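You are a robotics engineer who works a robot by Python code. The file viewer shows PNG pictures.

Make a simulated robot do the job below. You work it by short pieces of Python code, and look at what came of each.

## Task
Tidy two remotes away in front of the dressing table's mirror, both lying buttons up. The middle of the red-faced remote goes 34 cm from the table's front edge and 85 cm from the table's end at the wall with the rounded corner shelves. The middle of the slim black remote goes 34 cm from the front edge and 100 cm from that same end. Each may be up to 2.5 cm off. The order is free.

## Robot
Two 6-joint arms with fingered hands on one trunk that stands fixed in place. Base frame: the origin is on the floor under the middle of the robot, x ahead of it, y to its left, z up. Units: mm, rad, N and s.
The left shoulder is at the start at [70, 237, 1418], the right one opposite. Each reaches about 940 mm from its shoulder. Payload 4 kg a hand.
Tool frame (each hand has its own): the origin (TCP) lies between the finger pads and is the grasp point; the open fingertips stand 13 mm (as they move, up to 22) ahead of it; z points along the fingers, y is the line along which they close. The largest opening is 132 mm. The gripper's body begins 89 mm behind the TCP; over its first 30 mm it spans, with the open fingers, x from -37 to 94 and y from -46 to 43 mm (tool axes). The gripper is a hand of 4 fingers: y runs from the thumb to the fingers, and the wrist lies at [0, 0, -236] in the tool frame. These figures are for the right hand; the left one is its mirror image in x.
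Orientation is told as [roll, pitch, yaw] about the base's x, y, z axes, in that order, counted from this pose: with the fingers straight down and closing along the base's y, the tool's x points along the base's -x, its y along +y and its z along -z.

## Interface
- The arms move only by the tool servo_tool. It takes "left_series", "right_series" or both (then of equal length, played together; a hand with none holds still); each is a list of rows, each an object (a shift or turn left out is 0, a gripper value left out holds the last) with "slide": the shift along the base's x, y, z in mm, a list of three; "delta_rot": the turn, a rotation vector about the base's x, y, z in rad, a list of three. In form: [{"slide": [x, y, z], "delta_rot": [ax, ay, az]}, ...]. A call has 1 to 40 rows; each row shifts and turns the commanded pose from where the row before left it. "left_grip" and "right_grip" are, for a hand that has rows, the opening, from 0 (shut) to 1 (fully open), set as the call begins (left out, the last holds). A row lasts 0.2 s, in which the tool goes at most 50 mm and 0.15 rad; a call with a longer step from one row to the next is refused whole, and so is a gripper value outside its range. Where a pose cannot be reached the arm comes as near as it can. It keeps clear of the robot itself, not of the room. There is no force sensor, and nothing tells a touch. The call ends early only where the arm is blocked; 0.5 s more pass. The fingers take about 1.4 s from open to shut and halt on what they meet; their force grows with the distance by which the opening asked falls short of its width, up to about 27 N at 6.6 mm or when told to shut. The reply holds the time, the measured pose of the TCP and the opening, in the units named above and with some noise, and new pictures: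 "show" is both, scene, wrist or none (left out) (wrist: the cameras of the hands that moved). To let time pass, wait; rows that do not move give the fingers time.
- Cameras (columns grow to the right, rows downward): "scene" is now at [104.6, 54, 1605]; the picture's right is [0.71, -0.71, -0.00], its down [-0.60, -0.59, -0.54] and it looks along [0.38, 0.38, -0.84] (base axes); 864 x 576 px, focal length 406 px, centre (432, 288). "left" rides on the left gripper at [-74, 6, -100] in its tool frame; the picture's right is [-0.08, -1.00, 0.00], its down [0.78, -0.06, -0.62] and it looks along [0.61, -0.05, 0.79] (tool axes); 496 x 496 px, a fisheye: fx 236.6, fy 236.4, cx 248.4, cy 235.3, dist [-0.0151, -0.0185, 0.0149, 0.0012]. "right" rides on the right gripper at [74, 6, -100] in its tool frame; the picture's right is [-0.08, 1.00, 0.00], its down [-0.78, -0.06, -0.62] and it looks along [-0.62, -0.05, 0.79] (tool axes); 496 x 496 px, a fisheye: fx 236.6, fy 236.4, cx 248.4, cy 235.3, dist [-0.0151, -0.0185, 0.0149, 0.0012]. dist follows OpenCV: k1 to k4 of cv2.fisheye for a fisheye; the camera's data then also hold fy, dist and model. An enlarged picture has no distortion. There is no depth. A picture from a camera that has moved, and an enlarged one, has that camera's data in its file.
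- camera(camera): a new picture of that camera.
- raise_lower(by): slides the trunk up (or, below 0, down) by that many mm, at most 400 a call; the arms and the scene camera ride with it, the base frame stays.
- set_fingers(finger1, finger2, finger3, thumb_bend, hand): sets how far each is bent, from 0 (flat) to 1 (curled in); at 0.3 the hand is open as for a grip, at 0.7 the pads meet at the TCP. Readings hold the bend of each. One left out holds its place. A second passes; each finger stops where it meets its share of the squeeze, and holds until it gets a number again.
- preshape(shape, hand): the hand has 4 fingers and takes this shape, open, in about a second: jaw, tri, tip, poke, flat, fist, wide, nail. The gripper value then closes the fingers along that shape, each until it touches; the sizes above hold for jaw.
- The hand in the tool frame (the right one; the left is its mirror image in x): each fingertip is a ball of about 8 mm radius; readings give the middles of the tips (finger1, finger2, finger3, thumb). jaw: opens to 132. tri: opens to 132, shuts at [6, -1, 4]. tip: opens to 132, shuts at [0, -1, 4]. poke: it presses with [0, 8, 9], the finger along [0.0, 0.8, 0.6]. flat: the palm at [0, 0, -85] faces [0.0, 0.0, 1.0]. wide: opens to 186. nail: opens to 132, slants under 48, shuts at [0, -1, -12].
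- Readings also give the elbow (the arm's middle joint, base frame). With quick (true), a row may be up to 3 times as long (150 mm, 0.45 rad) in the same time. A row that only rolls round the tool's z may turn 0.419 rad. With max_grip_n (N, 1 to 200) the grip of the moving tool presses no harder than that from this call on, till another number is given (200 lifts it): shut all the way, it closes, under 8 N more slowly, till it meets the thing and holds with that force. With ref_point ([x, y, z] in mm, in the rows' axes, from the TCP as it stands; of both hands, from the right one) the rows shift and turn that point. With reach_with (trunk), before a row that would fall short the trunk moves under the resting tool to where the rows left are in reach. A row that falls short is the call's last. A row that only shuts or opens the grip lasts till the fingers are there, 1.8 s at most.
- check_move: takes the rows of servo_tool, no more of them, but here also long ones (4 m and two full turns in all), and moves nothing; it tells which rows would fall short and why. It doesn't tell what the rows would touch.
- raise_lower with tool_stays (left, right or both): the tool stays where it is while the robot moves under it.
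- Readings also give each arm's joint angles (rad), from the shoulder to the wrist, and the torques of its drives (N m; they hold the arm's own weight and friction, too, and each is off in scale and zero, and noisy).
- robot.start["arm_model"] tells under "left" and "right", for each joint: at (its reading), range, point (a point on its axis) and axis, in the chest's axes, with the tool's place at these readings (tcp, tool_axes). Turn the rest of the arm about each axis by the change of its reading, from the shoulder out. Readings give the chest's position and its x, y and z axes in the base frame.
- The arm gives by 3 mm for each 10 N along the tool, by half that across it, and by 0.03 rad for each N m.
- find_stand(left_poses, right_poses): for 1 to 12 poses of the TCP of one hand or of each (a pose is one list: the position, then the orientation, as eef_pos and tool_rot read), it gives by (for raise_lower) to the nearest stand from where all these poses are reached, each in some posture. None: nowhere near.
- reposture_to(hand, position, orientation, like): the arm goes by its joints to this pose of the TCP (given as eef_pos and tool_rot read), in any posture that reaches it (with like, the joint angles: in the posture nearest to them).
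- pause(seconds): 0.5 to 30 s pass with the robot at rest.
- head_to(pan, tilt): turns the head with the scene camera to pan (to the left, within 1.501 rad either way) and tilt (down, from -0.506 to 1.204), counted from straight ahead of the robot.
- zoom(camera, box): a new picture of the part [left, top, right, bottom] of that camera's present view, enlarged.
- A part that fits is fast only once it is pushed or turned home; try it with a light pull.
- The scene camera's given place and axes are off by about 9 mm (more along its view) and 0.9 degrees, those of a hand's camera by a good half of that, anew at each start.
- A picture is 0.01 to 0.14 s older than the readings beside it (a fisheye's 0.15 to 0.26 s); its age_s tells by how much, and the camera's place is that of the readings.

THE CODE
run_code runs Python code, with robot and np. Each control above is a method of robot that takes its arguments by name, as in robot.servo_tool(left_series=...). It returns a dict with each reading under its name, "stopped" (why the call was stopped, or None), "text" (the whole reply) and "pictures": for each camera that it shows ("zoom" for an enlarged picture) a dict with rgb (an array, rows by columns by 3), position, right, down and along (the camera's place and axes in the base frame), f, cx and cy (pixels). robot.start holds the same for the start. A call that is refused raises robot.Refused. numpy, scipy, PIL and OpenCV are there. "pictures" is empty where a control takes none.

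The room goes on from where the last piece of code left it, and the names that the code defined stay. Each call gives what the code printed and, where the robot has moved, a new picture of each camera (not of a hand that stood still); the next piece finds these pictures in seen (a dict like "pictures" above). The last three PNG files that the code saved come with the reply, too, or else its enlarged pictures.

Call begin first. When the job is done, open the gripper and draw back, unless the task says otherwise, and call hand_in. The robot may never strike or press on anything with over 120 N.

Request:
begin()

```text
The code runs in /workdir/runs/start0.
clock: 0.0
left_eef_pos: [383.6, 437.1, 1035.3]
left_tool_rot: [0.001, 0.0, -0.001]
left_opening: 131.9
left_shape: jaw
left_bend: [0.3, 0.3, 0.3, 0.3]
left_fingertips: [[-23.1, 73.9, 4.8], [-0.8, 73.8, 5.0], [22.9, 74.0, 5.4], [0.1, -76.3, 3.4]]
left_joint angles: [-0.253, 1.267, 0.0, 2.11, 1.183, -1.504, 2.084]
left_joint torques: [6.74, 13.48, -0.28, 4.09, -0.25, 0.03, 0.01]
left_elbow: [72.3, 580.8, 1306.8]
right_eef_pos: [699.8, -237.7, 1110.5]
right_tool_rot: [-0.002, 0.0, -0.001]
right_opening: 132.0
right_shape: jaw
right_bend: [0.3, 0.3, 0.3, 0.3]
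right_fingertips: [[23.3, 73.8, 5.2], [0.1, 73.6, 5.4], [-22.9, 74.5, 5.0], [-0.1, -75.3, 4.1]]
right_joint angles: [0.934, 0.0, 0.0, 1.077, 0.0, -2.011, -1.571]
right_joint torques: [15.58, 0.3, -1.2, 4.74, -0.2, -0.04, -0.2]
right_elbow: [377.5, -236.4, 1231.5]
trunk travel left (down, up): [-901.0, 39.0]
chest position: [1.2, -0.3, 1417.8]
chest axes: [[1.0, 0.0, -0.0003], [0.0, 1.0, -0.0001], [0.0003, 0.0001, 1.0]]
head pan, tilt: [0.784, 1.004]
at 0 s; pictures: scene, right, left
```

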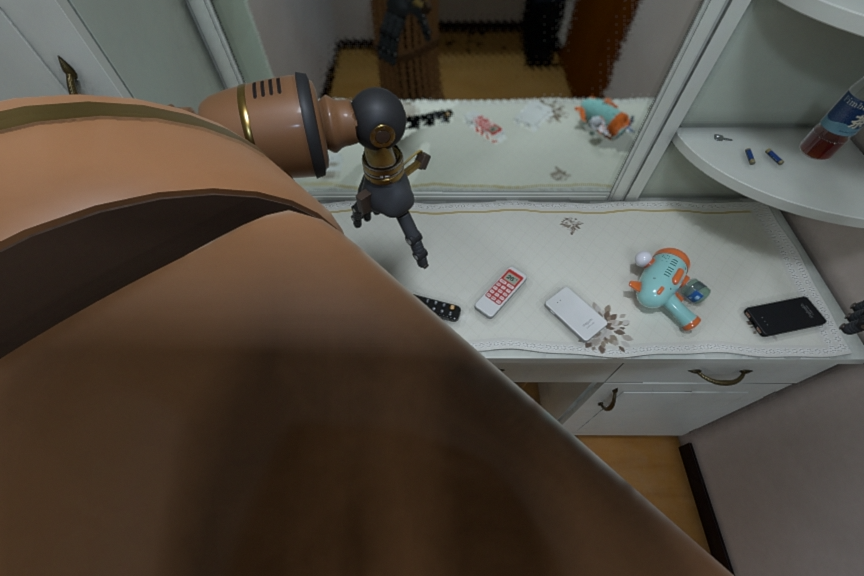

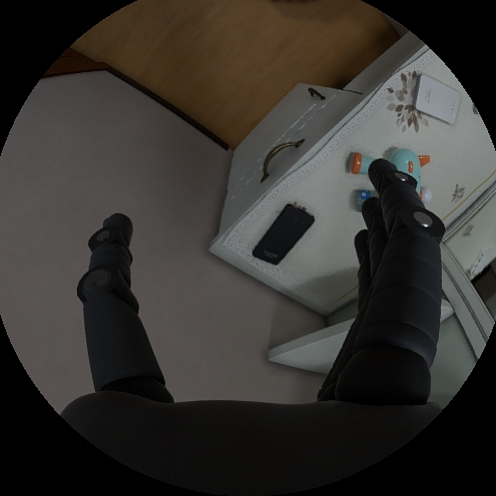

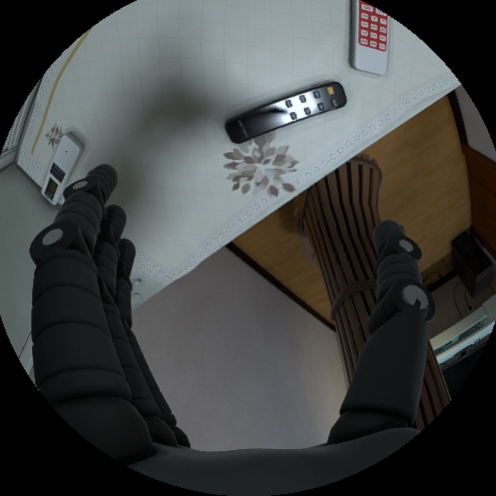

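```python
import json, cv2
from PIL import Image
s=robot.start
print(s.keys())
print(json.dumps(s['arm_model'],default=lambda o:o.tolist()))
for k,p in s['pictures'].items():
    print(k,{a:b for a,b in p.items() if a!='rgb'})
z1=robot.zoom(camera='scene',box=[400,190,660,370])
z2=robot.zoom(camera='scene',box=[640,150,864,400])
z3=robot.zoom(camera='left',box=[200,0,420,200])
for z in (z1,z2,z3): print({a:b for a,b in z['pictures']['zoom'].items() if a!='rgb'}, z['pictures']['zoom']['rgb'].shape)
```

```text
dict_keys(['stopped', 'text', 'clock', 'left_eef_pos', 'left_tool_rot', 'left_opening', 'left_shape', 'left_bend', 'left_fingertips', 'left_joint angles', 'left_joint torques', 'left_elbow', 'right_eef_pos', 'right_tool_rot', 'right_opening', 'right_shape', 'right_bend', 'right_fingertips', 'right_joint angles', 'right_joint torques', 'right_elbow', 'trunk travel left (down, up)', 'chest position', 'chest axes', 'head pan, tilt', 'pictures', 'arm_model'])
{"left": {"at": [-0.25307, 1.26676, 0.0, 2.10923, 1.18264, -1.50447, 2.08322], "range": [[-1.15192, 2.96706], [-0.40143, 2.56563], [0.0, 0.0], [0.03491, 2.51327], [-2.86234, 2.86234], [-2.00713, 2.00713], [-3.00197, 3.00197]], "point": [[69.6, 163.6, 0.3], [69.6, 236.6, 0.3], [61.5, 339.2, -30.9], [73.0, 578.5, -111.4], [181.6, 550.7, -130.4], [383.6, 437.0, -145.7], [383.6, 437.0, -200.7]], "axis": [[0.0, -1.0, -0.0001], [0.9682, 0.0, -0.2501], [0.0, 0.0, 0.0], [-0.2386, -0.2993, -0.9238], [-0.8696, 0.4893, 0.066], [-0.4904, -0.8715, -0.0006], [-0.0005, -0.0005, 1.0]], "slides": [false, false, false, false, false, false, false], "tcp": [383.7, 437.1, -382.1], "tool_axes": [[-1.0, 0.0002, -0.0005], [0.0002, 1.0, 0.0005], [0.0005, 0.0005, -1.0]]}, "right": {"at": [0.93358, 0.0, 0.0, 1.07704, 0.0, -2.00992, -1.5708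], "range": [[-1.15192, 2.96706], [-0.40143, 2.56563], [0.0, 0.0], [0.03491, 2.51327], [-2.86234, 2.86234], [-2.00713, 2.00713], [-3.00197, 3.00197]], "point": [[69.6, -163.9, 0.3], [69.6, -236.9, 0.3], [156.0, -236.9, -63.7], [376.3, -236.9, -187.7], [488.5, -236.9, -169.4], [698.7, -236.9, -70.5], [698.7, -236.9, -125.5]], "axis": [[0.0, -1.0, -0.0001], [-0.5946, 0.0001, -0.804], [0.0, 0.0, 0.0], [0.0, -1.0, -0.0001], [0.9047, -0.0001, 0.4261], [0.0, -1.0, -0.0001], [0.001, 0.0001, -1.0]], "slides": [false, false, false, false, false, false, false], "tcp": [698.9, -236.9, -306.8], "tool_axes": [[-1.0, 0.0001, -0.001], [0.0001, 1.0, 0.0001], [0.001, 0.0001, -1.0]]}}
scene {'position': array([ 104.6,   54. , 1605. ]), 'right': array([ 7.055e-01, -7.087e-01, -1.000e-04]), 'down': array([-0.5977, -0.5949, -0.5374]), 'along': array([ 0.3808,  0.3792, -0.8433]), 'f': 405.5, 'cx': 432.0, 'cy': 288.0, 'age_s': 0.036}
right {'position': array([ 626.2, -230.8, 1210.8]), 'right': array([ 0.0775,  0.997 , -0.0016]), 'down': array([ 0.7842, -0.06  ,  0.6176]), 'along': array([ 0.6157, -0.0491, -0.7865]), 'f': 236.6, 'cx': 248.4, 'cy': 235.3, 'fy': 236.4, 'dist': array([-0.0151, -0.0185,  0.0149,  0.0012]), 'model': 'fisheye', 'age_s': 0.218}
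left {'position': array([ 458.5,  442.6, 1136.8]), 'right': array([ 0.0775, -0.997 ,  0.0011]), 'down': array([-0.7845, -0.0604,  0.6172]), 'along': array([-0.6152, -0.0487, -0.7868]), 'f': 236.6, 'cx': 248.4, 'cy': 235.3, 'fy': 236.4, 'dist': array([-0.0151, -0.0185,  0.0149,  0.0012]), 'model': 'fisheye', 'age_s': 0.197}
{'position': array([ 104.6,   54. , 1605. ]), 'right': array([ 7.055e-01, -7.087e-01, -1.000e-04]), 'down': array([-0.5977, -0.5949, -0.5374]), 'along': array([ 0.3808,  0.3792, -0.8433]), 'f': 1297.7, 'cx': 118.4, 'cy': 313.6, 'age_s': 0.036} (576, 864, 3)
{'position': array([ 104.6,   54. , 1605. ]), 'right': array([ 7.055e-01, -7.087e-01, -1.000e-04]), 'down': array([-0.5977, -0.5949, -0.5374]), 'along': array([ 0.3808,  0.3792, -0.8433]), 'f': 934.4, 'cx': -131.3, 'cy': 318.0, 'age_s': 0.036} (576, 864, 3)
{'position': array([ 458.5,  442.6, 1136.8]), 'right': array([ 0.0775, -0.997 ,  0.0011]), 'down': array([-0.7845, -0.0604,  0.6172]), 'along': array([-0.6152, -0.0487, -0.7868]), 'f': 199.8, 'cx': 67.4, 'cy': 428.2, 'age_s': 0.197} (496, 496, 3)
at 0 s; pictures: 002_zoom.png, 003_zoom.png, 004_zoom.png
```

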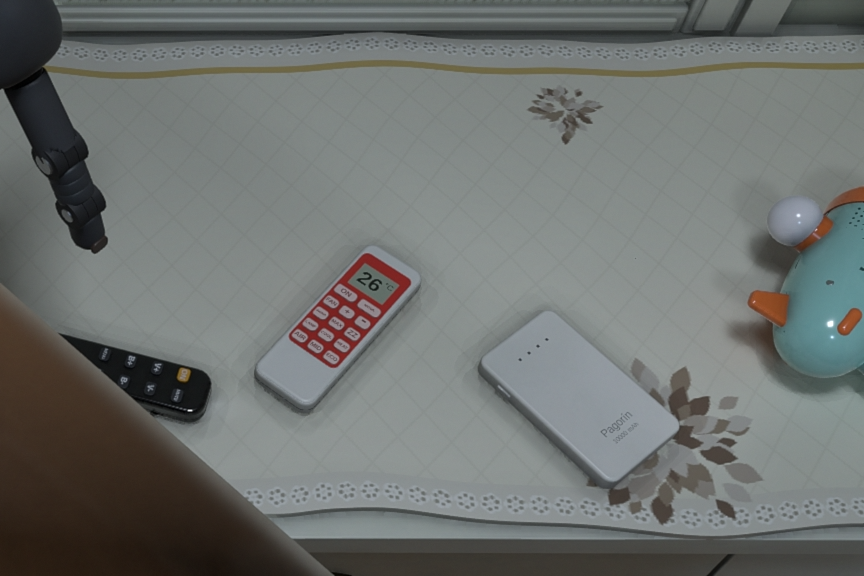

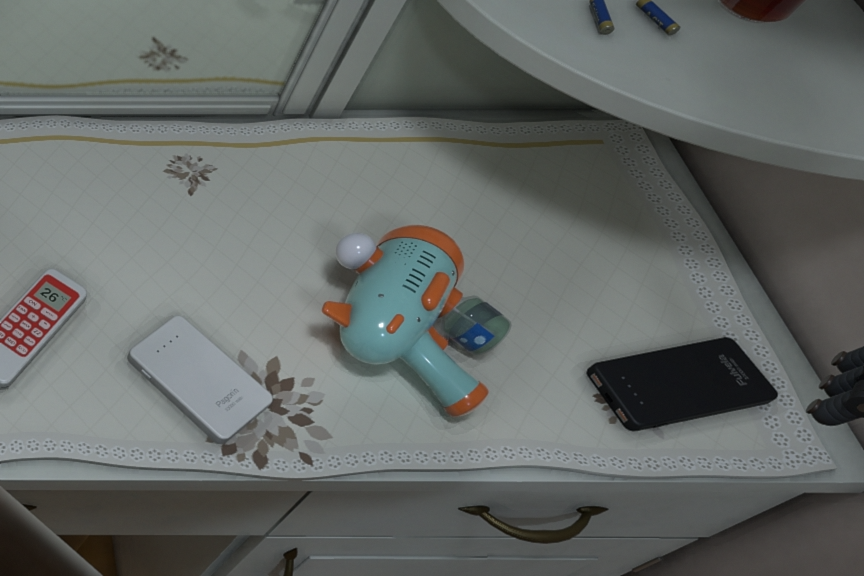

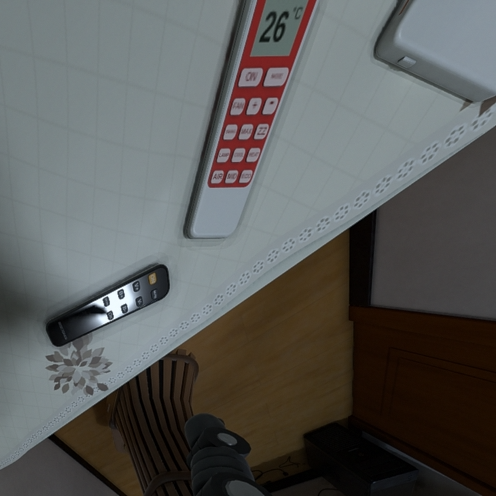

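```python
from scipy.spatial.transform import Rotation as Rot
np.set_printoptions(precision=2,suppress=True)
def ray(p,u,v):
    x=(u-p['cx'])/p['f']; y=(v-p['cy'])/p.get('fy',p['f'])
    if p.get('model')=='fisheye':
        td=np.hypot(x,y); k=p['dist']; t=td
        for i in range(20):
            t=td/(1+k[0]*t**2+k[1]*t**4+k[2]*t**6+k[3]*t**8)
        c=np.array([np.sin(t)*x/max(td,1e-9),np.sin(t)*y/max(td,1e-9),np.cos(t)])
    else: c=np.array([x,y,1.])
    d=c[0]*np.array(p['right'])+c[1]*np.array(p['down'])+c[2]*np.array(p['along'])
    return np.array(p['position'],float),d/np.linalg.norm(d)
def onz(p,u,v,z):
    o,d=ray(p,u,v); return o+d*(z-o[2])/d[2]
def proj(p,X):
    X=np.atleast_2d(X)-p['position']
    c=np.stack([X@p['right'],X@p['down'],X@p['along']],1)
    if p.get('model')=='fisheye':
        r=np.hypot(c[:,0],c[:,1]); t=np.arctan2(r,c[:,2]); k=p['dist']
        td=t*(1+k[0]*t**2+k[1]*t**4+k[2]*t**6+k[3]*t**8)
        return np.stack([p['cx']+p['f']*td*c[:,0]/np.maximum(r,1e-9),p['cy']+p['fy']*td*c[:,1]/np.maximum(r,1e-9)],1)
    return np.stack([p['cx']+p['f']*c[:,0]/c[:,2],p['cy']+p['f']*c[:,1]/c[:,2]],1)
def tri(*obs):
    A=np.zeros((3,3));b=np.zeros(3);R=[]
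    for p,u,v in obs:
        o,d=ray(p,u,v);M=np.eye(3)-np.outer(d,d);A+=M;b+=M@o;R.append((o,M))
    X=np.linalg.solve(A,b)
    return X,[round(float(np.linalg.norm(M@(X-o))),1) for o,M in R]
Z1,Z2,Z3=[z['pictures']['zoom'] for z in (z1,z2,z3)]
S0,L0,R0=[s['pictures'][k] for k in ('scene','left','right')]
print('orange btn',tri((Z1,184,374),(Z3,152,279)))
print('ON',tri((Z1,346,293),(Z3,250,77)))
print('AIR',tri((Z1,299,336),(Z3,217,177)))
print('ECO',tri((Z1,332,357),(Z3,246,177)))
print('flower',tri((S0,571,225),(R0,458,193)))
print('corner',tri((S0,864,362),(R0,209,250)))
```

```text
orange btn (array([457.1 , 337.07, 822.97]), [2.7, 2.7])
ON (array([592.69, 301.5 , 822.71]), [5.5, 5.5])
AIR (array([539.63, 300.8 , 823.55]), [5.1, 5.1])
ECO (array([541.55, 272.8 , 825.45]), [4.8, 4.8])
flower (array([841.55, 289.38, 817.85]), [3.2, 3.2])
corner (array([ 964.88, -349.15,  817.72]), [4.2, 4.2])
at 0 s; pictures: none, as the robot has not moved
```

```python
for zz in (800,805,810):
    print(zz)
    for name,p,u,v in [('front1',Z1,320,538),('front2',Z1,860,540),('front3',Z2,30,480),('front4',Z2,860,482),('end1',Z2,680,150),('end2',Z2,800,345),('back1',Z1,100,37),('back2',Z1,680,35),('back3',Z2,500,112),('blk',L0,286,111),('red',Z1,338,328),('white',L0,62,168)]:
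        print('  ',name,onz(p,u,v,zz))
r=robot.head_to(pan=0.1,tilt=0.9); S1=r['pictures']['scene']; Image.fromarray(S1['rgb']).save('s1.png')
r=robot.head_to(pan=1.2,tilt=0.5); S2=r['pictures']['scene']; Image.fromarray(S2['rgb']).save('s2.png')
r=robot.head_to(pan=0.5,tilt=0.5); S3=r['pictures']['scene']
```

```text
800
   front1 [437.39 196.93 800.  ]
   front2 [688.47 -57.32 800.  ]
   front3 [447.54 186.14 800.  ]
   front4 [ 983.97 -355.54  800.  ]
   end1 [1291.26  -85.25  800.  ]
   end2 [1104.32 -268.72  800.  ]
   back1 [654.92 624.04 800.  ]
   back2 [1005.21  275.4   800.  ]
   back3 [1203.14   89.03  800.  ]
   blk [418.02 386.73 800.  ]
   red [572.42 293.5  800.  ]
   white [329.06 784.48 800.  ]
805
   front1 [435.32 196.04 805.  ]
   front2 [684.85 -56.63 805.  ]
   front3 [445.41 185.32 805.  ]
   front4 [ 978.51 -353.    805.  ]
   end1 [1283.89  -84.38  805.  ]
   end2 [1098.11 -266.71  805.  ]
   back1 [651.5 620.5 805. ]
   back2 [999.62 274.03 805.  ]
   back3 [1196.32   88.81  805.  ]
   blk [418.62 387.56 805.  ]
   red [569.52 292.01 805.  ]
   white [330.98 779.41 805.  ]
810
   front1 [433.26 195.15 810.  ]
   front2 [681.22 -55.94 810.  ]
   front3 [443.28 184.5  810.  ]
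   front4 [ 973.04 -350.46  810.  ]
   end1 [1276.52  -83.52  810.  ]
   end2 [1091.9  -264.71  810.  ]
   back1 [648.08 616.96 810.  ]
   back2 [994.03 272.65 810.  ]
   back3 [1189.49   88.59  810.  ]
   blk [419.22 388.39 810.  ]
   red [566.61 290.52 810.  ]
   white [332.9  774.33 810.  ]
at 5 s; pictures: scene, s1.png, s2.png
```

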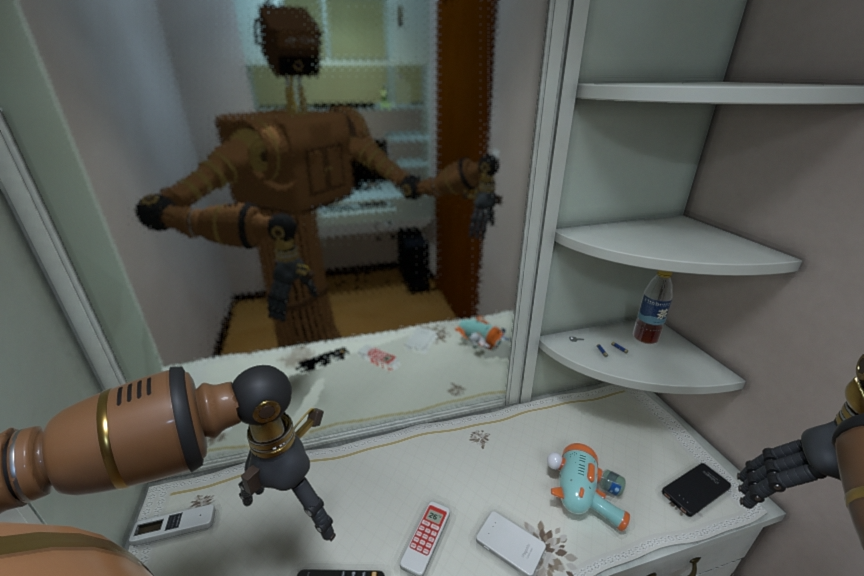

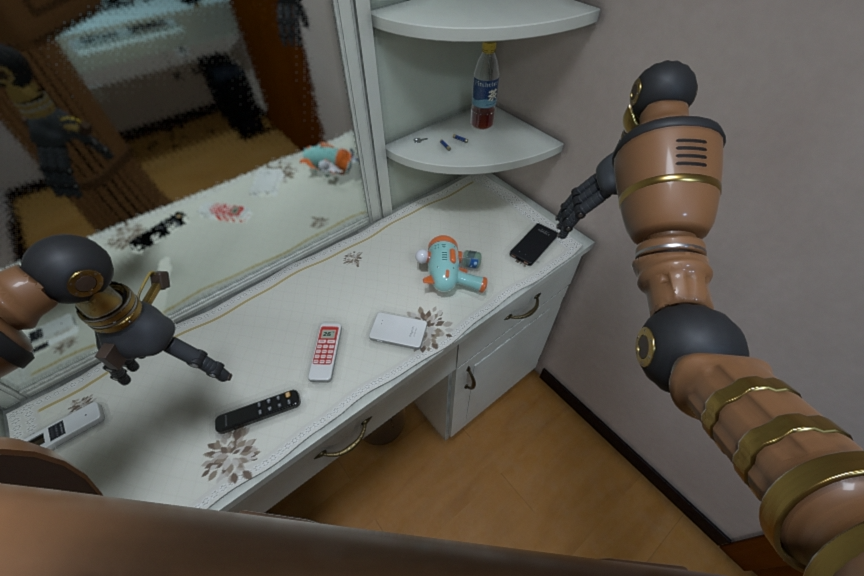

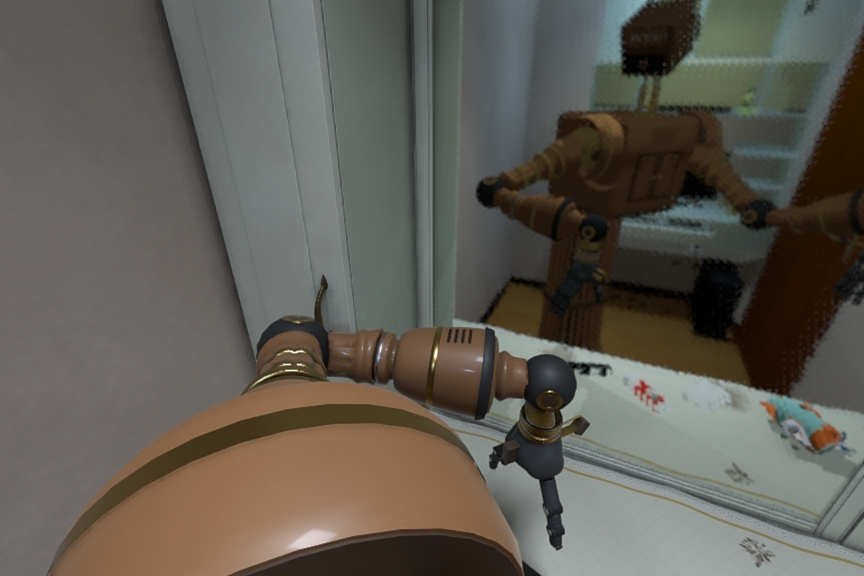

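```python
r=robot.head_to(pan=0.0,tilt=0.8); S4=r['pictures']['scene']
print(proj(S4,[[980,-370,805],[1300,-60,805]]))
a=proj(S4,[[980,-370,805]])[0].astype(int)
Z4=robot.zoom(camera='scene',box=[int(a[0]-160),int(a[1]-100),int(a[0]+50),int(a[1]+40)])['pictures']['zoom']
Z5=robot.zoom(camera='right',box=[190,170,350,330])['pictures']['zoom']
```

```text
[[560.13 276.81]
 [449.48 211.89]]
at 6 s; pictures: scene, 010_zoom.png, 011_zoom.png
```

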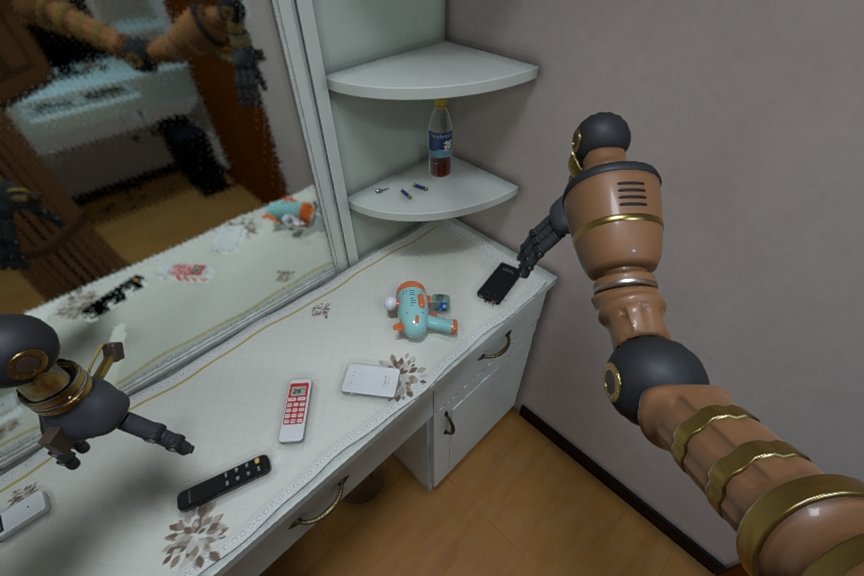

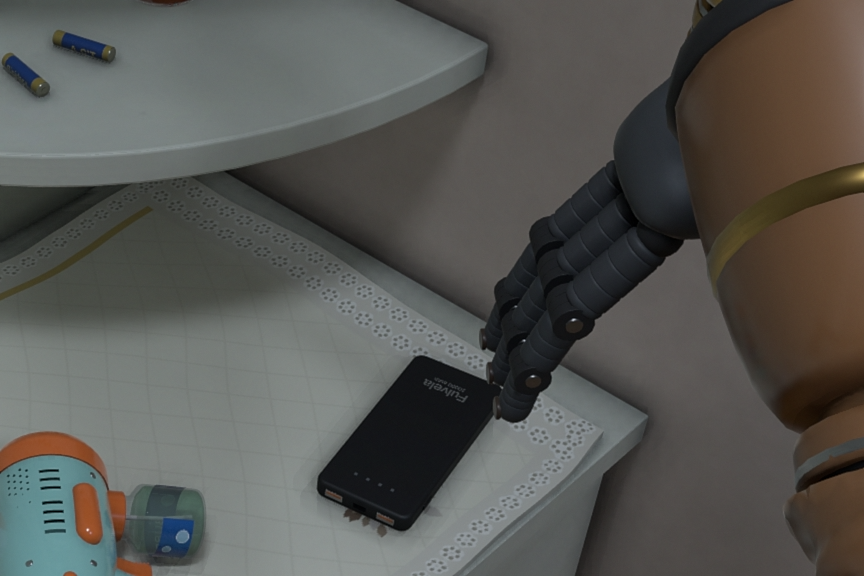

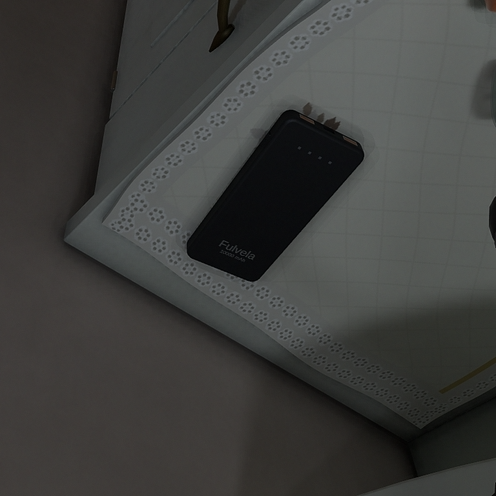

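```python
print('corner',tri((Z4,648,416),(Z5,64,239)))
print('yellow end',tri((Z4,151,209),(Z5,439,391)))
print('cloth corner',tri((Z4,602,429),(Z5,103,224)))
for zz in (800,805,810):
    print(zz,'S corner',onz(Z4,648,416,zz),'R corner',onz(Z5,64,239,zz),'S end',onz(Z4,228,172,zz),'R end',onz(Z5,407,442,zz),'R front',onz(Z5,290,0,zz))
r=robot.head_to(pan=0.3,tilt=1.0); S5=r['pictures']['scene']
a=proj(S5,[[480,340,815]])[0].astype(int); print(a)
Z6=robot.zoom(camera='scene',box=[int(a[0]-120),int(a[1]-80),int(a[0]+120),int(a[1]+80)])['pictures']['zoom']
Z7=robot.zoom(camera='left',box=[210,40,370,200])['pictures']['zoom']
```

```text
corner (array([ 942.25, -342.74,  844.18]), [3.7, 3.7])
yellow end (array([1189.78,  -14.92,  824.39]), [0.5, 0.5])
cloth corner (array([ 932.38, -311.28,  841.44]), [3.1, 3.1])
800 S corner [ 983.89 -364.3   800.  ] R corner [ 984.29 -353.81  800.  ] S end [1272.74  -79.5   800.  ] R end [1319.38  -21.18  800.  ] R front [ 790.57 -169.79  800.  ]
805 S corner [ 978.75 -362.08  805.  ] R corner [ 979.93 -352.31  805.  ] S end [1265.85  -79.02  805.  ] R end [1310.94  -23.73  805.  ] R front [ 788.56 -170.53  805.  ]
810 S corner [ 973.62 -359.87  810.  ] R corner [ 975.57 -350.82  810.  ] S end [1258.96  -78.53  810.  ] R end [1302.5   -26.28  810.  ] R front [ 786.56 -171.27  810.  ]
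[342 316]
at 7 s; pictures: scene, 014_zoom.png, 015_zoom.png
```

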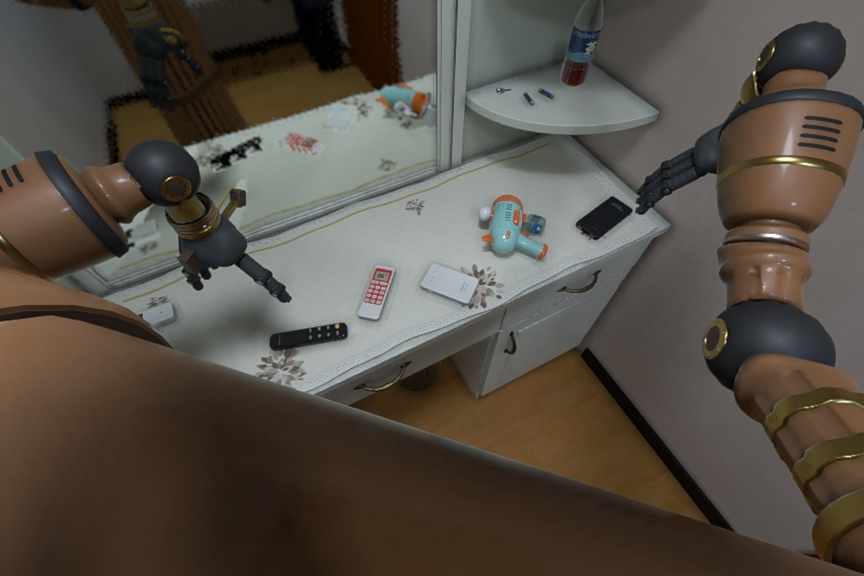

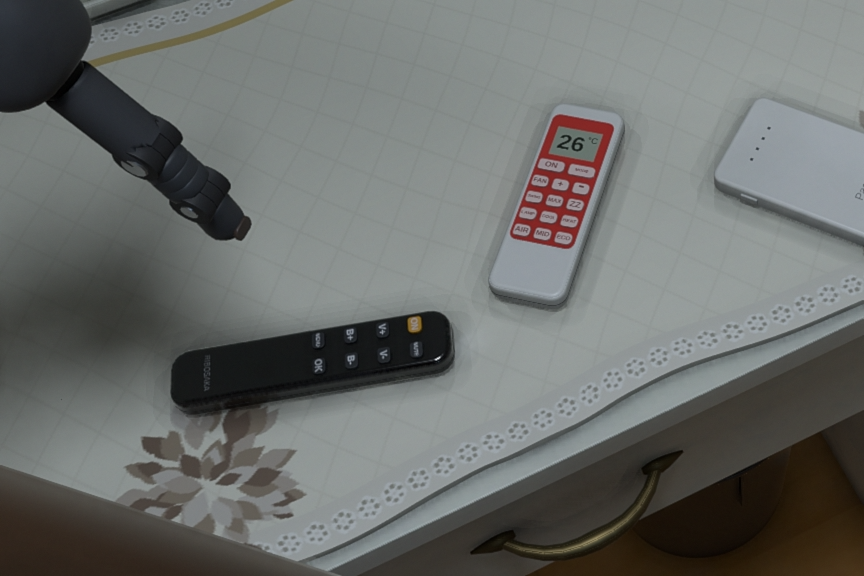

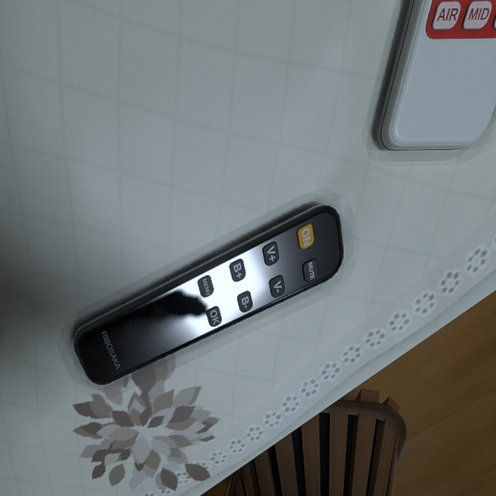

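```python
C=np.array([979,-357.]); ang=np.radians(45.3)
V=np.array([np.cos(ang),np.sin(ang)]); U=np.array([-np.sin(ang),np.cos(ang)])
def uv(X): X=np.asarray(X)[:2]-C; return np.array([X@U,X@V])
def xy(u,v): return C+u*U+v*V
for n,p,a,b in [('leftback',S3,150,483),('leftend',S3,126,545),('L0 back',L0,17,162),('L0 end',L0,45,215),('L0 end2',L0,135,305),('L0 front',L0,226,244),('L0 front2',L0,460,87),('mirror base',S3,400,430),('mirror base2',Z1,400,32)]:
    print(n,uv(onz(p,a,b,805)))
print('handle',tri((S0,60,56),(S2,325,275)))
for n,pts in [('blk',[(172,382),(454,337)]),('red',[(525,295),(592,107)])]:
    P=[onz(Z6,a,b,820) for a,b in pts]; d=P[1]-P[0]
    print(n,(P[0]+P[1])/2,np.linalg.norm(d),np.degrees(np.arctan2(d[1],d[0])),uv((P[0]+P[1])/2))
print(xy(850,340),xy(1000,340))
poses=[]
for P,yaw in [((420,389),122),((565,290),-172),(xy(850,340),-135),(xy(1000,340),-135)]:
    for z in (825,950):
        poses.append([float(P[0]),float(P[1]),z,0,0,float(np.radians(yaw))])
print(robot.find_stand(left_poses=poses)['text'])
```

```text
leftback [1332.27  471.14]
leftend [1337.32  327.56]
L0 back [1343.77  475.73]
L0 end [1412.48  351.25]
L0 end2 [1493.64   24.74]
L0 front [1146.88   16.75]
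L0 front2 [613.46  12.29]
mirror base [742.57 457.27]
mirror base2 [665.87 468.33]
handle (array([ 144.03,  771.59, 1324.28]), [0.2, 0.2])
blk [413.68 386.63 820.  ] 165.52732441203997 -62.609013243480206 [924.9  130.93]
red [563.34 288.54 820.  ] 145.24621592703846 4.240186266928403 [749.52 166.48]
[613.97 482.56] [507.35 588.07]
by: None
at 7 s; pictures: scene
```

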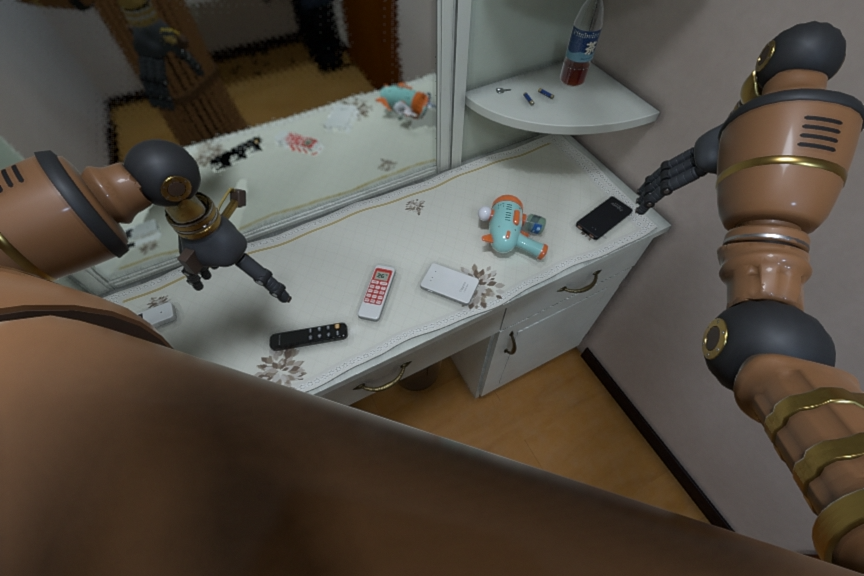

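```python
from scipy.optimize import least_squares
AM=s['arm_model']
def fk(q,side='left',chest=np.array([1.2,-0.3,1417.8])):
    m=AM[side]; R=np.eye(3); t=np.zeros(3); pts=[]
    for i in range(7):
        p=np.array(m['point'][i]); a=np.array(m['axis'][i]); pts.append(R@p+t+chest)
        if np.linalg.norm(a)<.5: continue
        Ri=Rot.from_rotvec(a/np.linalg.norm(a)*(q[i]-m['at'][i])).as_matrix()
        t=t+R@(p-Ri@p); R=R@Ri
    return R@np.array(m['tcp'])+t+chest, R@np.array(m['tool_axes']).T, pts
R00=np.diag([-1.,1,-1])
def rpy2R(r): return Rot.from_euler('xyz',r).as_matrix()@R00
def R2rpy(R): return Rot.from_matrix(R@R00.T).as_euler('xyz')
idx=[0,1,3,4,5,6]
def ik(P,R,q0,chestz,side='left',roll_free=False):
    m=AM[side]; rg=np.array(m['range'])[idx].copy()
    if roll_free: rg[-1]=[-20,20]
    ch=np.array([1.2,-0.3,chestz])
    def f(x):
        q=np.zeros(7);q[idx]=x;p,Rr,_=fk(q,side,ch)
        return np.r_[p-P,300*Rot.from_matrix(Rr@R.T).as_rotvec()]
    x0=np.clip(np.array(q0)[idx],rg[:,0]+1e-4,rg[:,1]-1e-4)
    o=least_squares(f,x0,bounds=(rg[:,0],rg[:,1]))
    q=np.zeros(7);q[idx]=o.x
    return q,np.linalg.norm(o.fun),fk(q,side,ch)[2][3]
q0=s['left_joint angles']
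for cz in (1457,1418,1350,1300,1250):
    print('chest',cz)
    for P,yaw in [((420,389),-58),((565,290),-172),(xy(850,340),-135),(xy(1000,340),-135)]:
        for z in (825,950):
            q,e,el=ik(np.array([P[0],P[1],z]),rpy2R([0,0,np.radians(yaw)]),q0,cz,roll_free=True)
            print('  ',np.round(P),z,yaw,q,round(e,1),uv(el),round(el[2]))
```

```text
chest 1457
   [420 389] 825 -58 [-0.06  0.39  0.    1.52  0.39 -1.47  0.54] 0.0 [1148.99 -112.43] 1124
   [420 389] 950 -58 [-0.07  0.56  0.    1.86  0.56 -1.75  0.71] 0.0 [1188.83  -75.76] 1151
   [565 290] 825 -172 [ 0.38  0.1   0.    1.06  0.09 -1.44 -1.48] 0.0 [973.52 -79.68] 1137
   [565 290] 950 -172 [ 0.36  0.12  0.    1.45  0.12 -1.81 -1.45] 0.0 [984.03 -76.34] 1136
   [614. 483.] 825 -135 [ 0.84  0.35  0.    0.18  0.26 -1.05 -1.18] 11.0 [956.15  62.14] 1257
   [614. 483.] 950 -135 [ 0.62  0.43  0.    0.92  0.35 -1.59 -1.04] 0.0 [1015.21   40.37] 1211
   [507. 588.] 825 -135 [ 0.48  0.57  0.    0.61  0.53 -1.22 -1.27] 0.0 [1078.12   38.1 ] 1204
   [507. 588.] 950 -135 [ 0.32  0.73  0.    1.14  0.68 -1.56 -1.07] 0.0 [1149.61   32.5 ] 1213
chest 1418
   [420 389] 825 -58 [-0.07  0.43  0.    1.65  0.43 -1.57  0.59] 0.0 [1163.23 -105.02] 1092
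   [420 389] 950 -58 [-0.05  0.62  0.    1.94  0.64 -1.82  0.78] 0.0 [1197.88  -57.6 ] 1126
   [565 290] 825 -172 [ 0.35  0.11  0.    1.21  0.1  -1.56 -1.47] 0.0 [980.55 -82.48] 1095
   [565 290] 950 -172 [ 0.38  0.13  0.    1.53  0.13 -1.91 -1.44] 0.0 [981.18 -69.2 ] 1101
   [614. 483.] 825 -135 [ 0.74  0.37  0.    0.47  0.29 -1.26 -1.13] 0.0 [978.02  50.37] 1193
   [614. 483.] 950 -135 [ 0.62  0.45  0.    1.03  0.37 -1.69 -1.01] 0.0 [1022.78   43.93] 1174
   [507. 588.] 825 -135 [ 0.4   0.62  0.    0.84  0.58 -1.35 -1.19] 0.0 [1107.46   29.67] 1160
   [507. 588.] 950 -135 [ 0.31  0.78  0.    1.24  0.74 -1.64 -1.02] 0.0 [1163.18   38.28] 1186
chest 1350
   [420 389] 825 -58 [-0.08  0.53  0.    1.82  0.53 -1.71  0.69] 0.0 [1184.1   -83.22] 1039
   [420 389] 950 -58 [ 0.01  0.74  0.    2.06  0.81 -1.93  0.9 ] 0.0 [1209.22  -21.61] 1086
   [565 290] 825 -172 [ 0.35  0.12  0.    1.4   0.12 -1.76 -1.45] 0.0 [984.47 -78.8 ] 1028
   [565 290] 950 -172 [ 0.42  0.16  0.    1.63  0.17 -2.01 -1.42] 21.6 [979.11 -54.35] 1041
   [614. 483.] 825 -135 [ 0.63  0.42  0.    0.86  0.34 -1.53 -1.06] 0.0 [1010.39   39.81] 1104
   [614. 483.] 950 -135 [ 0.65  0.49  0.    1.17  0.4  -1.86 -0.98] 0.0 [1028.46   55.2 ] 1118
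   [507. 588.] 825 -135 [ 0.33  0.7   0.    1.09  0.66 -1.52 -1.09] 0.0 [1142.33   30.54] 1102
   [507. 588.] 950 -135 [ 0.33  0.87  0.    1.36  0.82 -1.76 -0.95] 0.0 [1180.04   51.48] 1142
chest 1300
   [420 389] 825 -58 [-0.06  0.61  0.    1.93  0.63 -1.81  0.77] 0.0 [1196.38  -61.04] 1005
   [420 389] 950 -58 [ 0.08  0.83  0.    2.12  0.94 -2.    0.99] 0.0 [1212.83    5.39] 1061
   [565 290] 825 -172 [ 0.38  0.13  0.    1.52  0.13 -1.9  -1.44] 0.0 [981.88 -70.65] 982
   [565 290] 950 -172 [ 0.44  0.21  0.    1.69  0.25 -2.01 -1.39] 54.1 [988.52 -40.59] 996
   [614. 483.] 825 -135 [ 0.62  0.45  0.    1.01  0.36 -1.67 -1.02] 0.0 [1021.68   43.1 ] 1055
   [614. 483.] 950 -135 [ 0.7   0.51  0.    1.23  0.42 -1.97 -0.96] 0.0 [1027.38   65.92] 1081
   [507. 588.] 825 -135 [ 0.31  0.77  0.    1.22  0.73 -1.63 -1.03] 0.0 [1160.95   37.12] 1065
   [507. 588.] 950 -135 [ 0.38  0.92  0.    1.42  0.88 -1.85 -0.91] 0.0 [1186.57   62.33] 1111
chest 1250
   [420 389] 825 -58 [-0.02  0.7   0.    2.02  0.74 -1.89  0.86] 0.0 [1205.79  -35.22] 975
   [420 389] 950 -58 [ 0.14  0.95  0.    2.17  1.12 -2.01  1.09] 5.7 [1226.11   32.58] 1049
   [565 290] 825 -172 [ 0.42  0.14  0.    1.6   0.15 -2.01 -1.43] 4.7 [976.86 -59.39] 939
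   [565 290] 950 -172 [ 0.44  0.31  0.    1.78  0.44 -2.01 -1.31] 83.7 [1016.73  -17.15] 955
   [614. 483.] 825 -135 [ 0.63  0.48  0.    1.12  0.39 -1.8  -0.99] 0.0 [1027.38   50.49] 1013
   [614. 483.] 950 -135 [ 0.75  0.54  0.    1.26  0.45 -2.01 -0.96] 17.7 [1027.47   77.05] 1046
   [507. 588.] 825 -135 [ 0.32  0.84  0.    1.32  0.79 -1.72 -0.97] 0.0 [1174.85   46.32] 1032
   [507. 588.] 950 -135 [ 0.44  0.96  0.    1.46  0.92 -1.95 -0.89] 0.0 [1187.24   73.53] 1079
at 7 s; pictures: none, as the robot has not moved
```

```python
print(robot.find_stand(left_poses=[p[:2]+[min(p[2],890)]+p[3:] for p in poses])['text'])
last=robot.pause(seconds=0.5)
def pose(side='left'): return np.array(last[side+'_eef_pos']), rpy2R(last[side+'_tool_rot'])
def rows_to(P,R,side='left',step=30,rstep=0.11,rv=None,start=None):
    p,Rc=pose(side) if start is None else start
    d=np.array(P,float)-p
    if rv is None: rv=Rot.from_matrix(R@Rc.T).as_rotvec()
    n=int(max(1,np.ceil(np.linalg.norm(d)/step),np.ceil(np.linalg.norm(rv)/rstep)))
    return [{'slide':(d/n).tolist(),'delta_rot':(np.array(rv)/n).tolist()} for _ in range(n)]
def report(side='left'):
    print(side,np.array(last[side+'_eef_pos']),'rot',np.degrees(last[side+'_tool_rot']),'open',last[side+'_opening'],'q',np.array(last[side+'_joint angles']),'elbow uv',uv(last[side+'_elbow']),'stopped',last['stopped'],'chest',last['chest position'][2])
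def go(P,yaw,side='left',step=30,rstep=0.11,R=None,check=True,**kw):
    global last
    if R is None: R=rpy2R([0,0,np.radians(yaw)])
    rows=rows_to(P,R,side,step,rstep)
    assert len(rows)<=40
    if check:
        c=robot.check_move(**{side+'_series':rows}); print('check:',c['text'][:300])
    last=robot.servo_tool(**{side+'_series':rows},**kw)
    report(side); return last
views=[]
def snap(cam,tag):
    global last
    last=robot.pause(seconds=0.5)
    p=robot.camera(camera=cam)['pictures'][cam]
    p=dict(p); p['cam']=cam; p['tag']=tag; views.append(p); return p
LA=snap('left','LA')
go([450,350,1000],-60); LB=snap('left','LB')
go([500,330,990],-135); LC=snap('left','LC')
Image.fromarray(np.hstack([LB['rgb'],LC['rgb']])).save('a.png')
```

```text
by: -100.0
check: left hand would fall short: row 10 (row 10: joint 5 at its end (1 is at the shoulder); short by 13.0 mm and 0.105 rad; the last pose is in reach with the trunk moved by -150.0 mm; with reach_with the robot looks for a place from which the rows are in reach)
left fingertips at the last pose, as now b
left [ 444.4  361.7 1003.6] rot [  0.17  -0.63 -54.03] open 132.0 q [ 0.08  0.54  0.    2.    0.62 -2.01  0.87] elbow uv [1154.06  -49.18] stopped None chest 1417.8
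check: left hand would fall short: row 4, 8, 13 (row 4: joint 5 at its end (1 is at the shoulder); short by 7.0 mm and 0.105 rad; no clear posture reaches the last pose from here; it does with the tool turned by [0.192, -0.192, 0.0] rad about the base axes; with reach_with the robot looks for a place from 
left [456.1 354.4 999. ] rot [  0.46  -0.8  -72.82] open 132.0 q [ 0.12  0.49  0.    1.96  0.56 -2.02  0.51] elbow uv [1135.24  -48.15] stopped None chest 1417.8
at 13 s; pictures: scene, left, a.png
```

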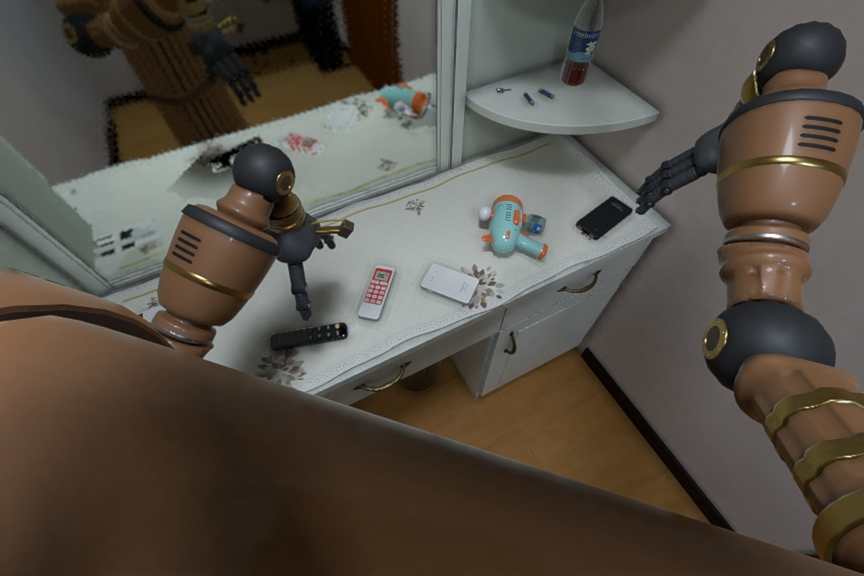

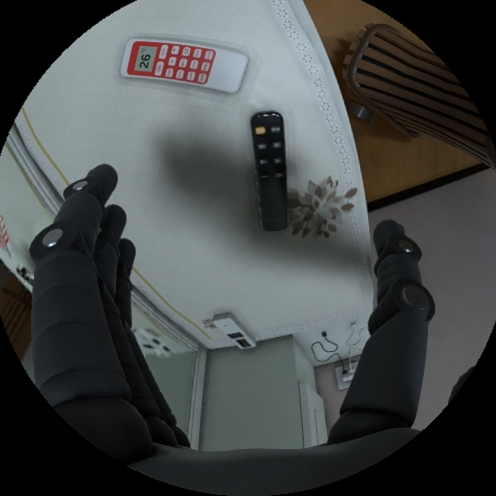

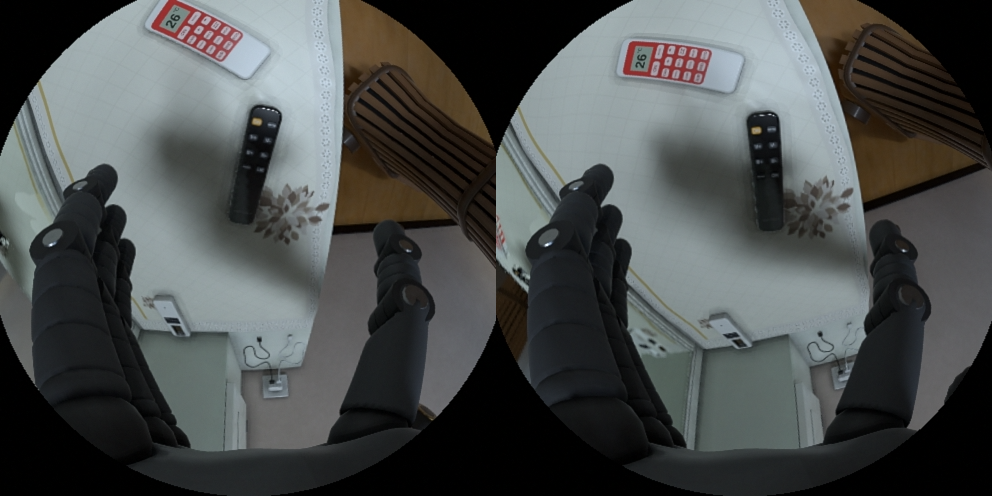

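```python
def go(P,yaw,side='left',step=30,rstep=0.11,R=None,rv=None,**kw):
    global last
    if R is None: R=rpy2R([0,0,np.radians(yaw)])
    rows=rows_to(P,R,side,step,rstep,rv=rv)
    assert len(rows)<=40
    c=robot.check_move(**{side+'_series':rows})
    if 'fall short' in c['text'] and 'would fall short' in c['text']:
        raise RuntimeError(c['text'])
    last=robot.servo_tool(**{side+'_series':rows},**kw)
    report(side); return last
def zoomat(base,X,half,tag=None):
    a=proj(base,X)[0]; H,W=base['rgb'].shape[:2]
    hx=half*W/H
    l=int(np.clip(a[0]-hx,0,W-2*hx)); t=int(np.clip(a[1]-half,0,H-2*half))
    p=dict(robot.zoom(camera=base['cam'],box=[l,t,int(l+2*hx),int(t+2*half)])['pictures']['zoom']); p['cam']=base['cam']; p['tag']=tag
    return p
LCr=zoomat(LC,[563,289,820],80); LCb=zoomat(LC,[400,400,820],80)
go([470,350,945],-80)
go([490,330,945],-172); LD=snap('left','LD')
LDr=zoomat(LD,[563,289,820],90); LDb=zoomat(LD,[430,370,820],90)
Image.fromarray(np.hstack([LCr['rgb'],LCb['rgb']])).save('a.png')
Image.fromarray(np.hstack([LDr['rgb'],LDb['rgb']])).save('b.png')
```

```text
left [470.1 351.5 943.1] rot [  0.11  -0.17 -79.87] open 132.0 q [ 0.11  0.39  0.    1.82  0.41 -1.91  0.28] elbow uv [1112.76  -75.28] stopped None chest 1417.8
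left [489.9 328.4 944.9] rot [  -0.06   -0.23 -172.17] open 132.0 q [ 0.17  0.29  0.    1.78  0.31 -1.95 -1.37] elbow uv [1074.96  -80.5 ] stopped None chest 1417.8
at 18 s; pictures: scene, left, a.png, b.png
```

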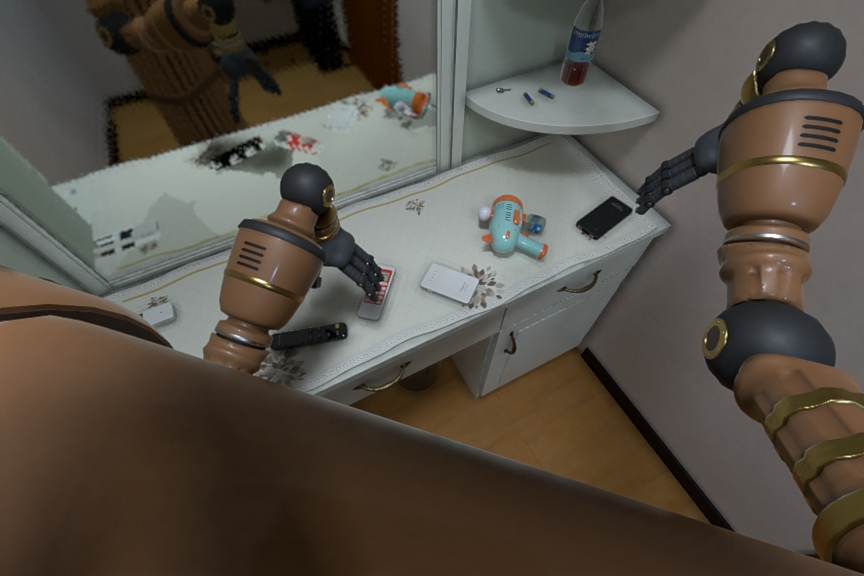

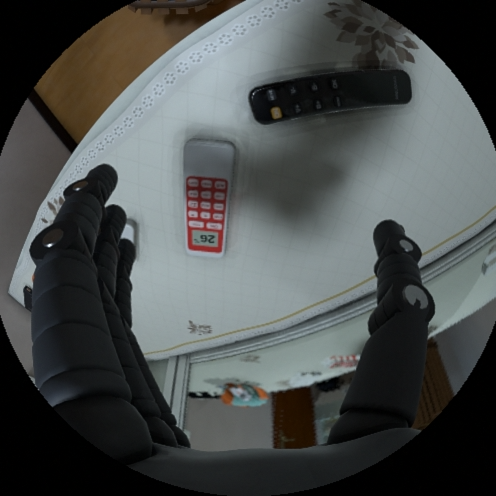

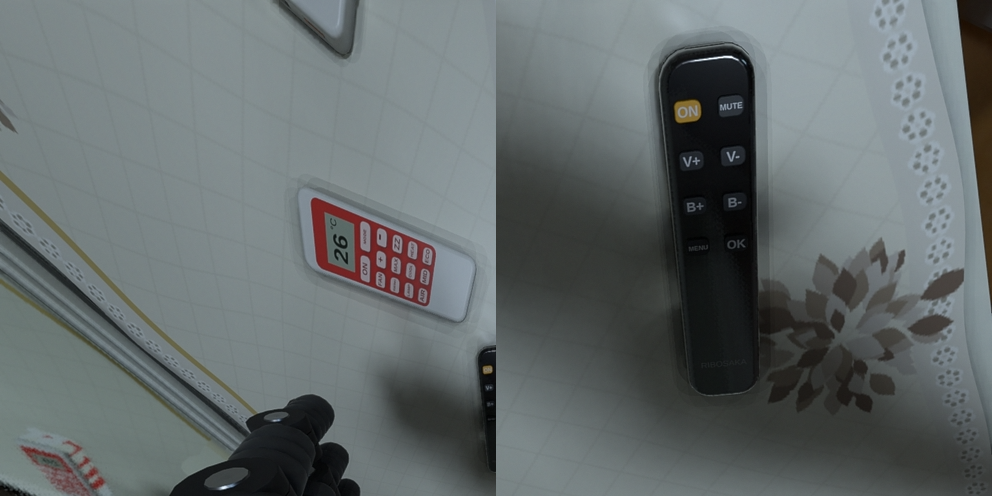

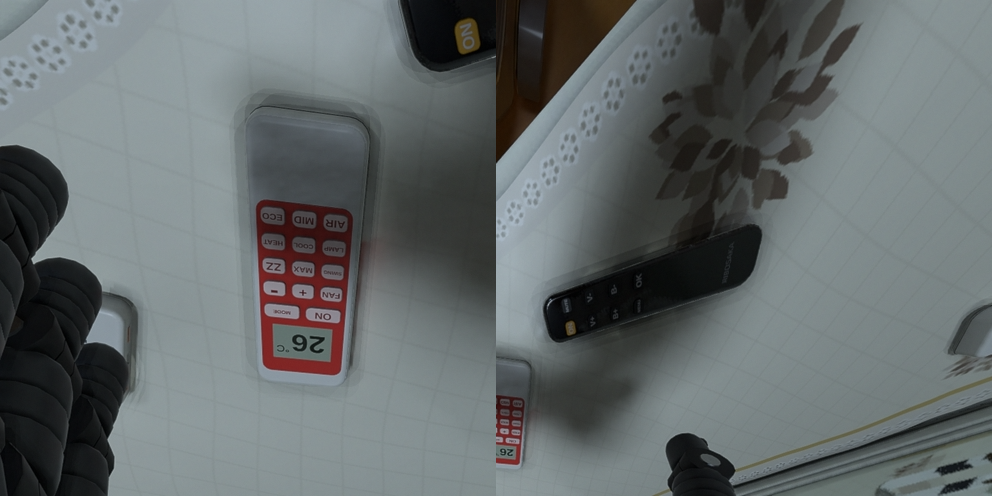

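```python
LDf=zoomat(LD,[800,200,810],100)
RA=snap('right','RA'); RAc=zoomat(RA,[950,-250,805],70); RAp=zoomat(RA,[680,120,810],70)
go([720,-180,1020],0,side='right')
go([720,-180,1020],-35,side='right'); RB=snap('right','RB'); RBc=zoomat(RB,[950,-280,805],80)
go([660,-100,1000],55,side='right'); RC=snap('right','RC'); RCp=zoomat(RC,[680,120,810],80); RCc=zoomat(RC,[950,-280,805],70)
Image.fromarray(np.hstack([RB['rgb'],RC['rgb']])).save('a.png')
Image.fromarray(np.hstack([RBc['rgb'],RCp['rgb'],RCc['rgb']])).save('b.png')
```

```text
right [ 719.4 -179.2 1020.9] rot [-0.11  0.   -0.06] open 132.0 q [ 0.95 -0.09  0.    0.78 -0.06 -1.72 -1.5 ] elbow uv [ 535.8  -314.41] stopped None chest 1417.8
right [ 721.7 -179.6 1019.8] rot [  0.17  -0.11 -34.95] open 132.0 q [ 0.95 -0.09  0.    0.77 -0.05 -1.72 -0.89] elbow uv [ 535.53 -316.67] stopped None chest 1417.8
right [ 659.1  -98.3 1000.4] rot [ 0.23  0.11 55.06] open 132.0 q [ 0.73 -0.26  0.    1.09 -0.19 -1.83 -2.41] elbow uv [ 613.63 -310.11] stopped None chest 1417.8
at 26 s; pictures: scene, right, a.png, b.png
```

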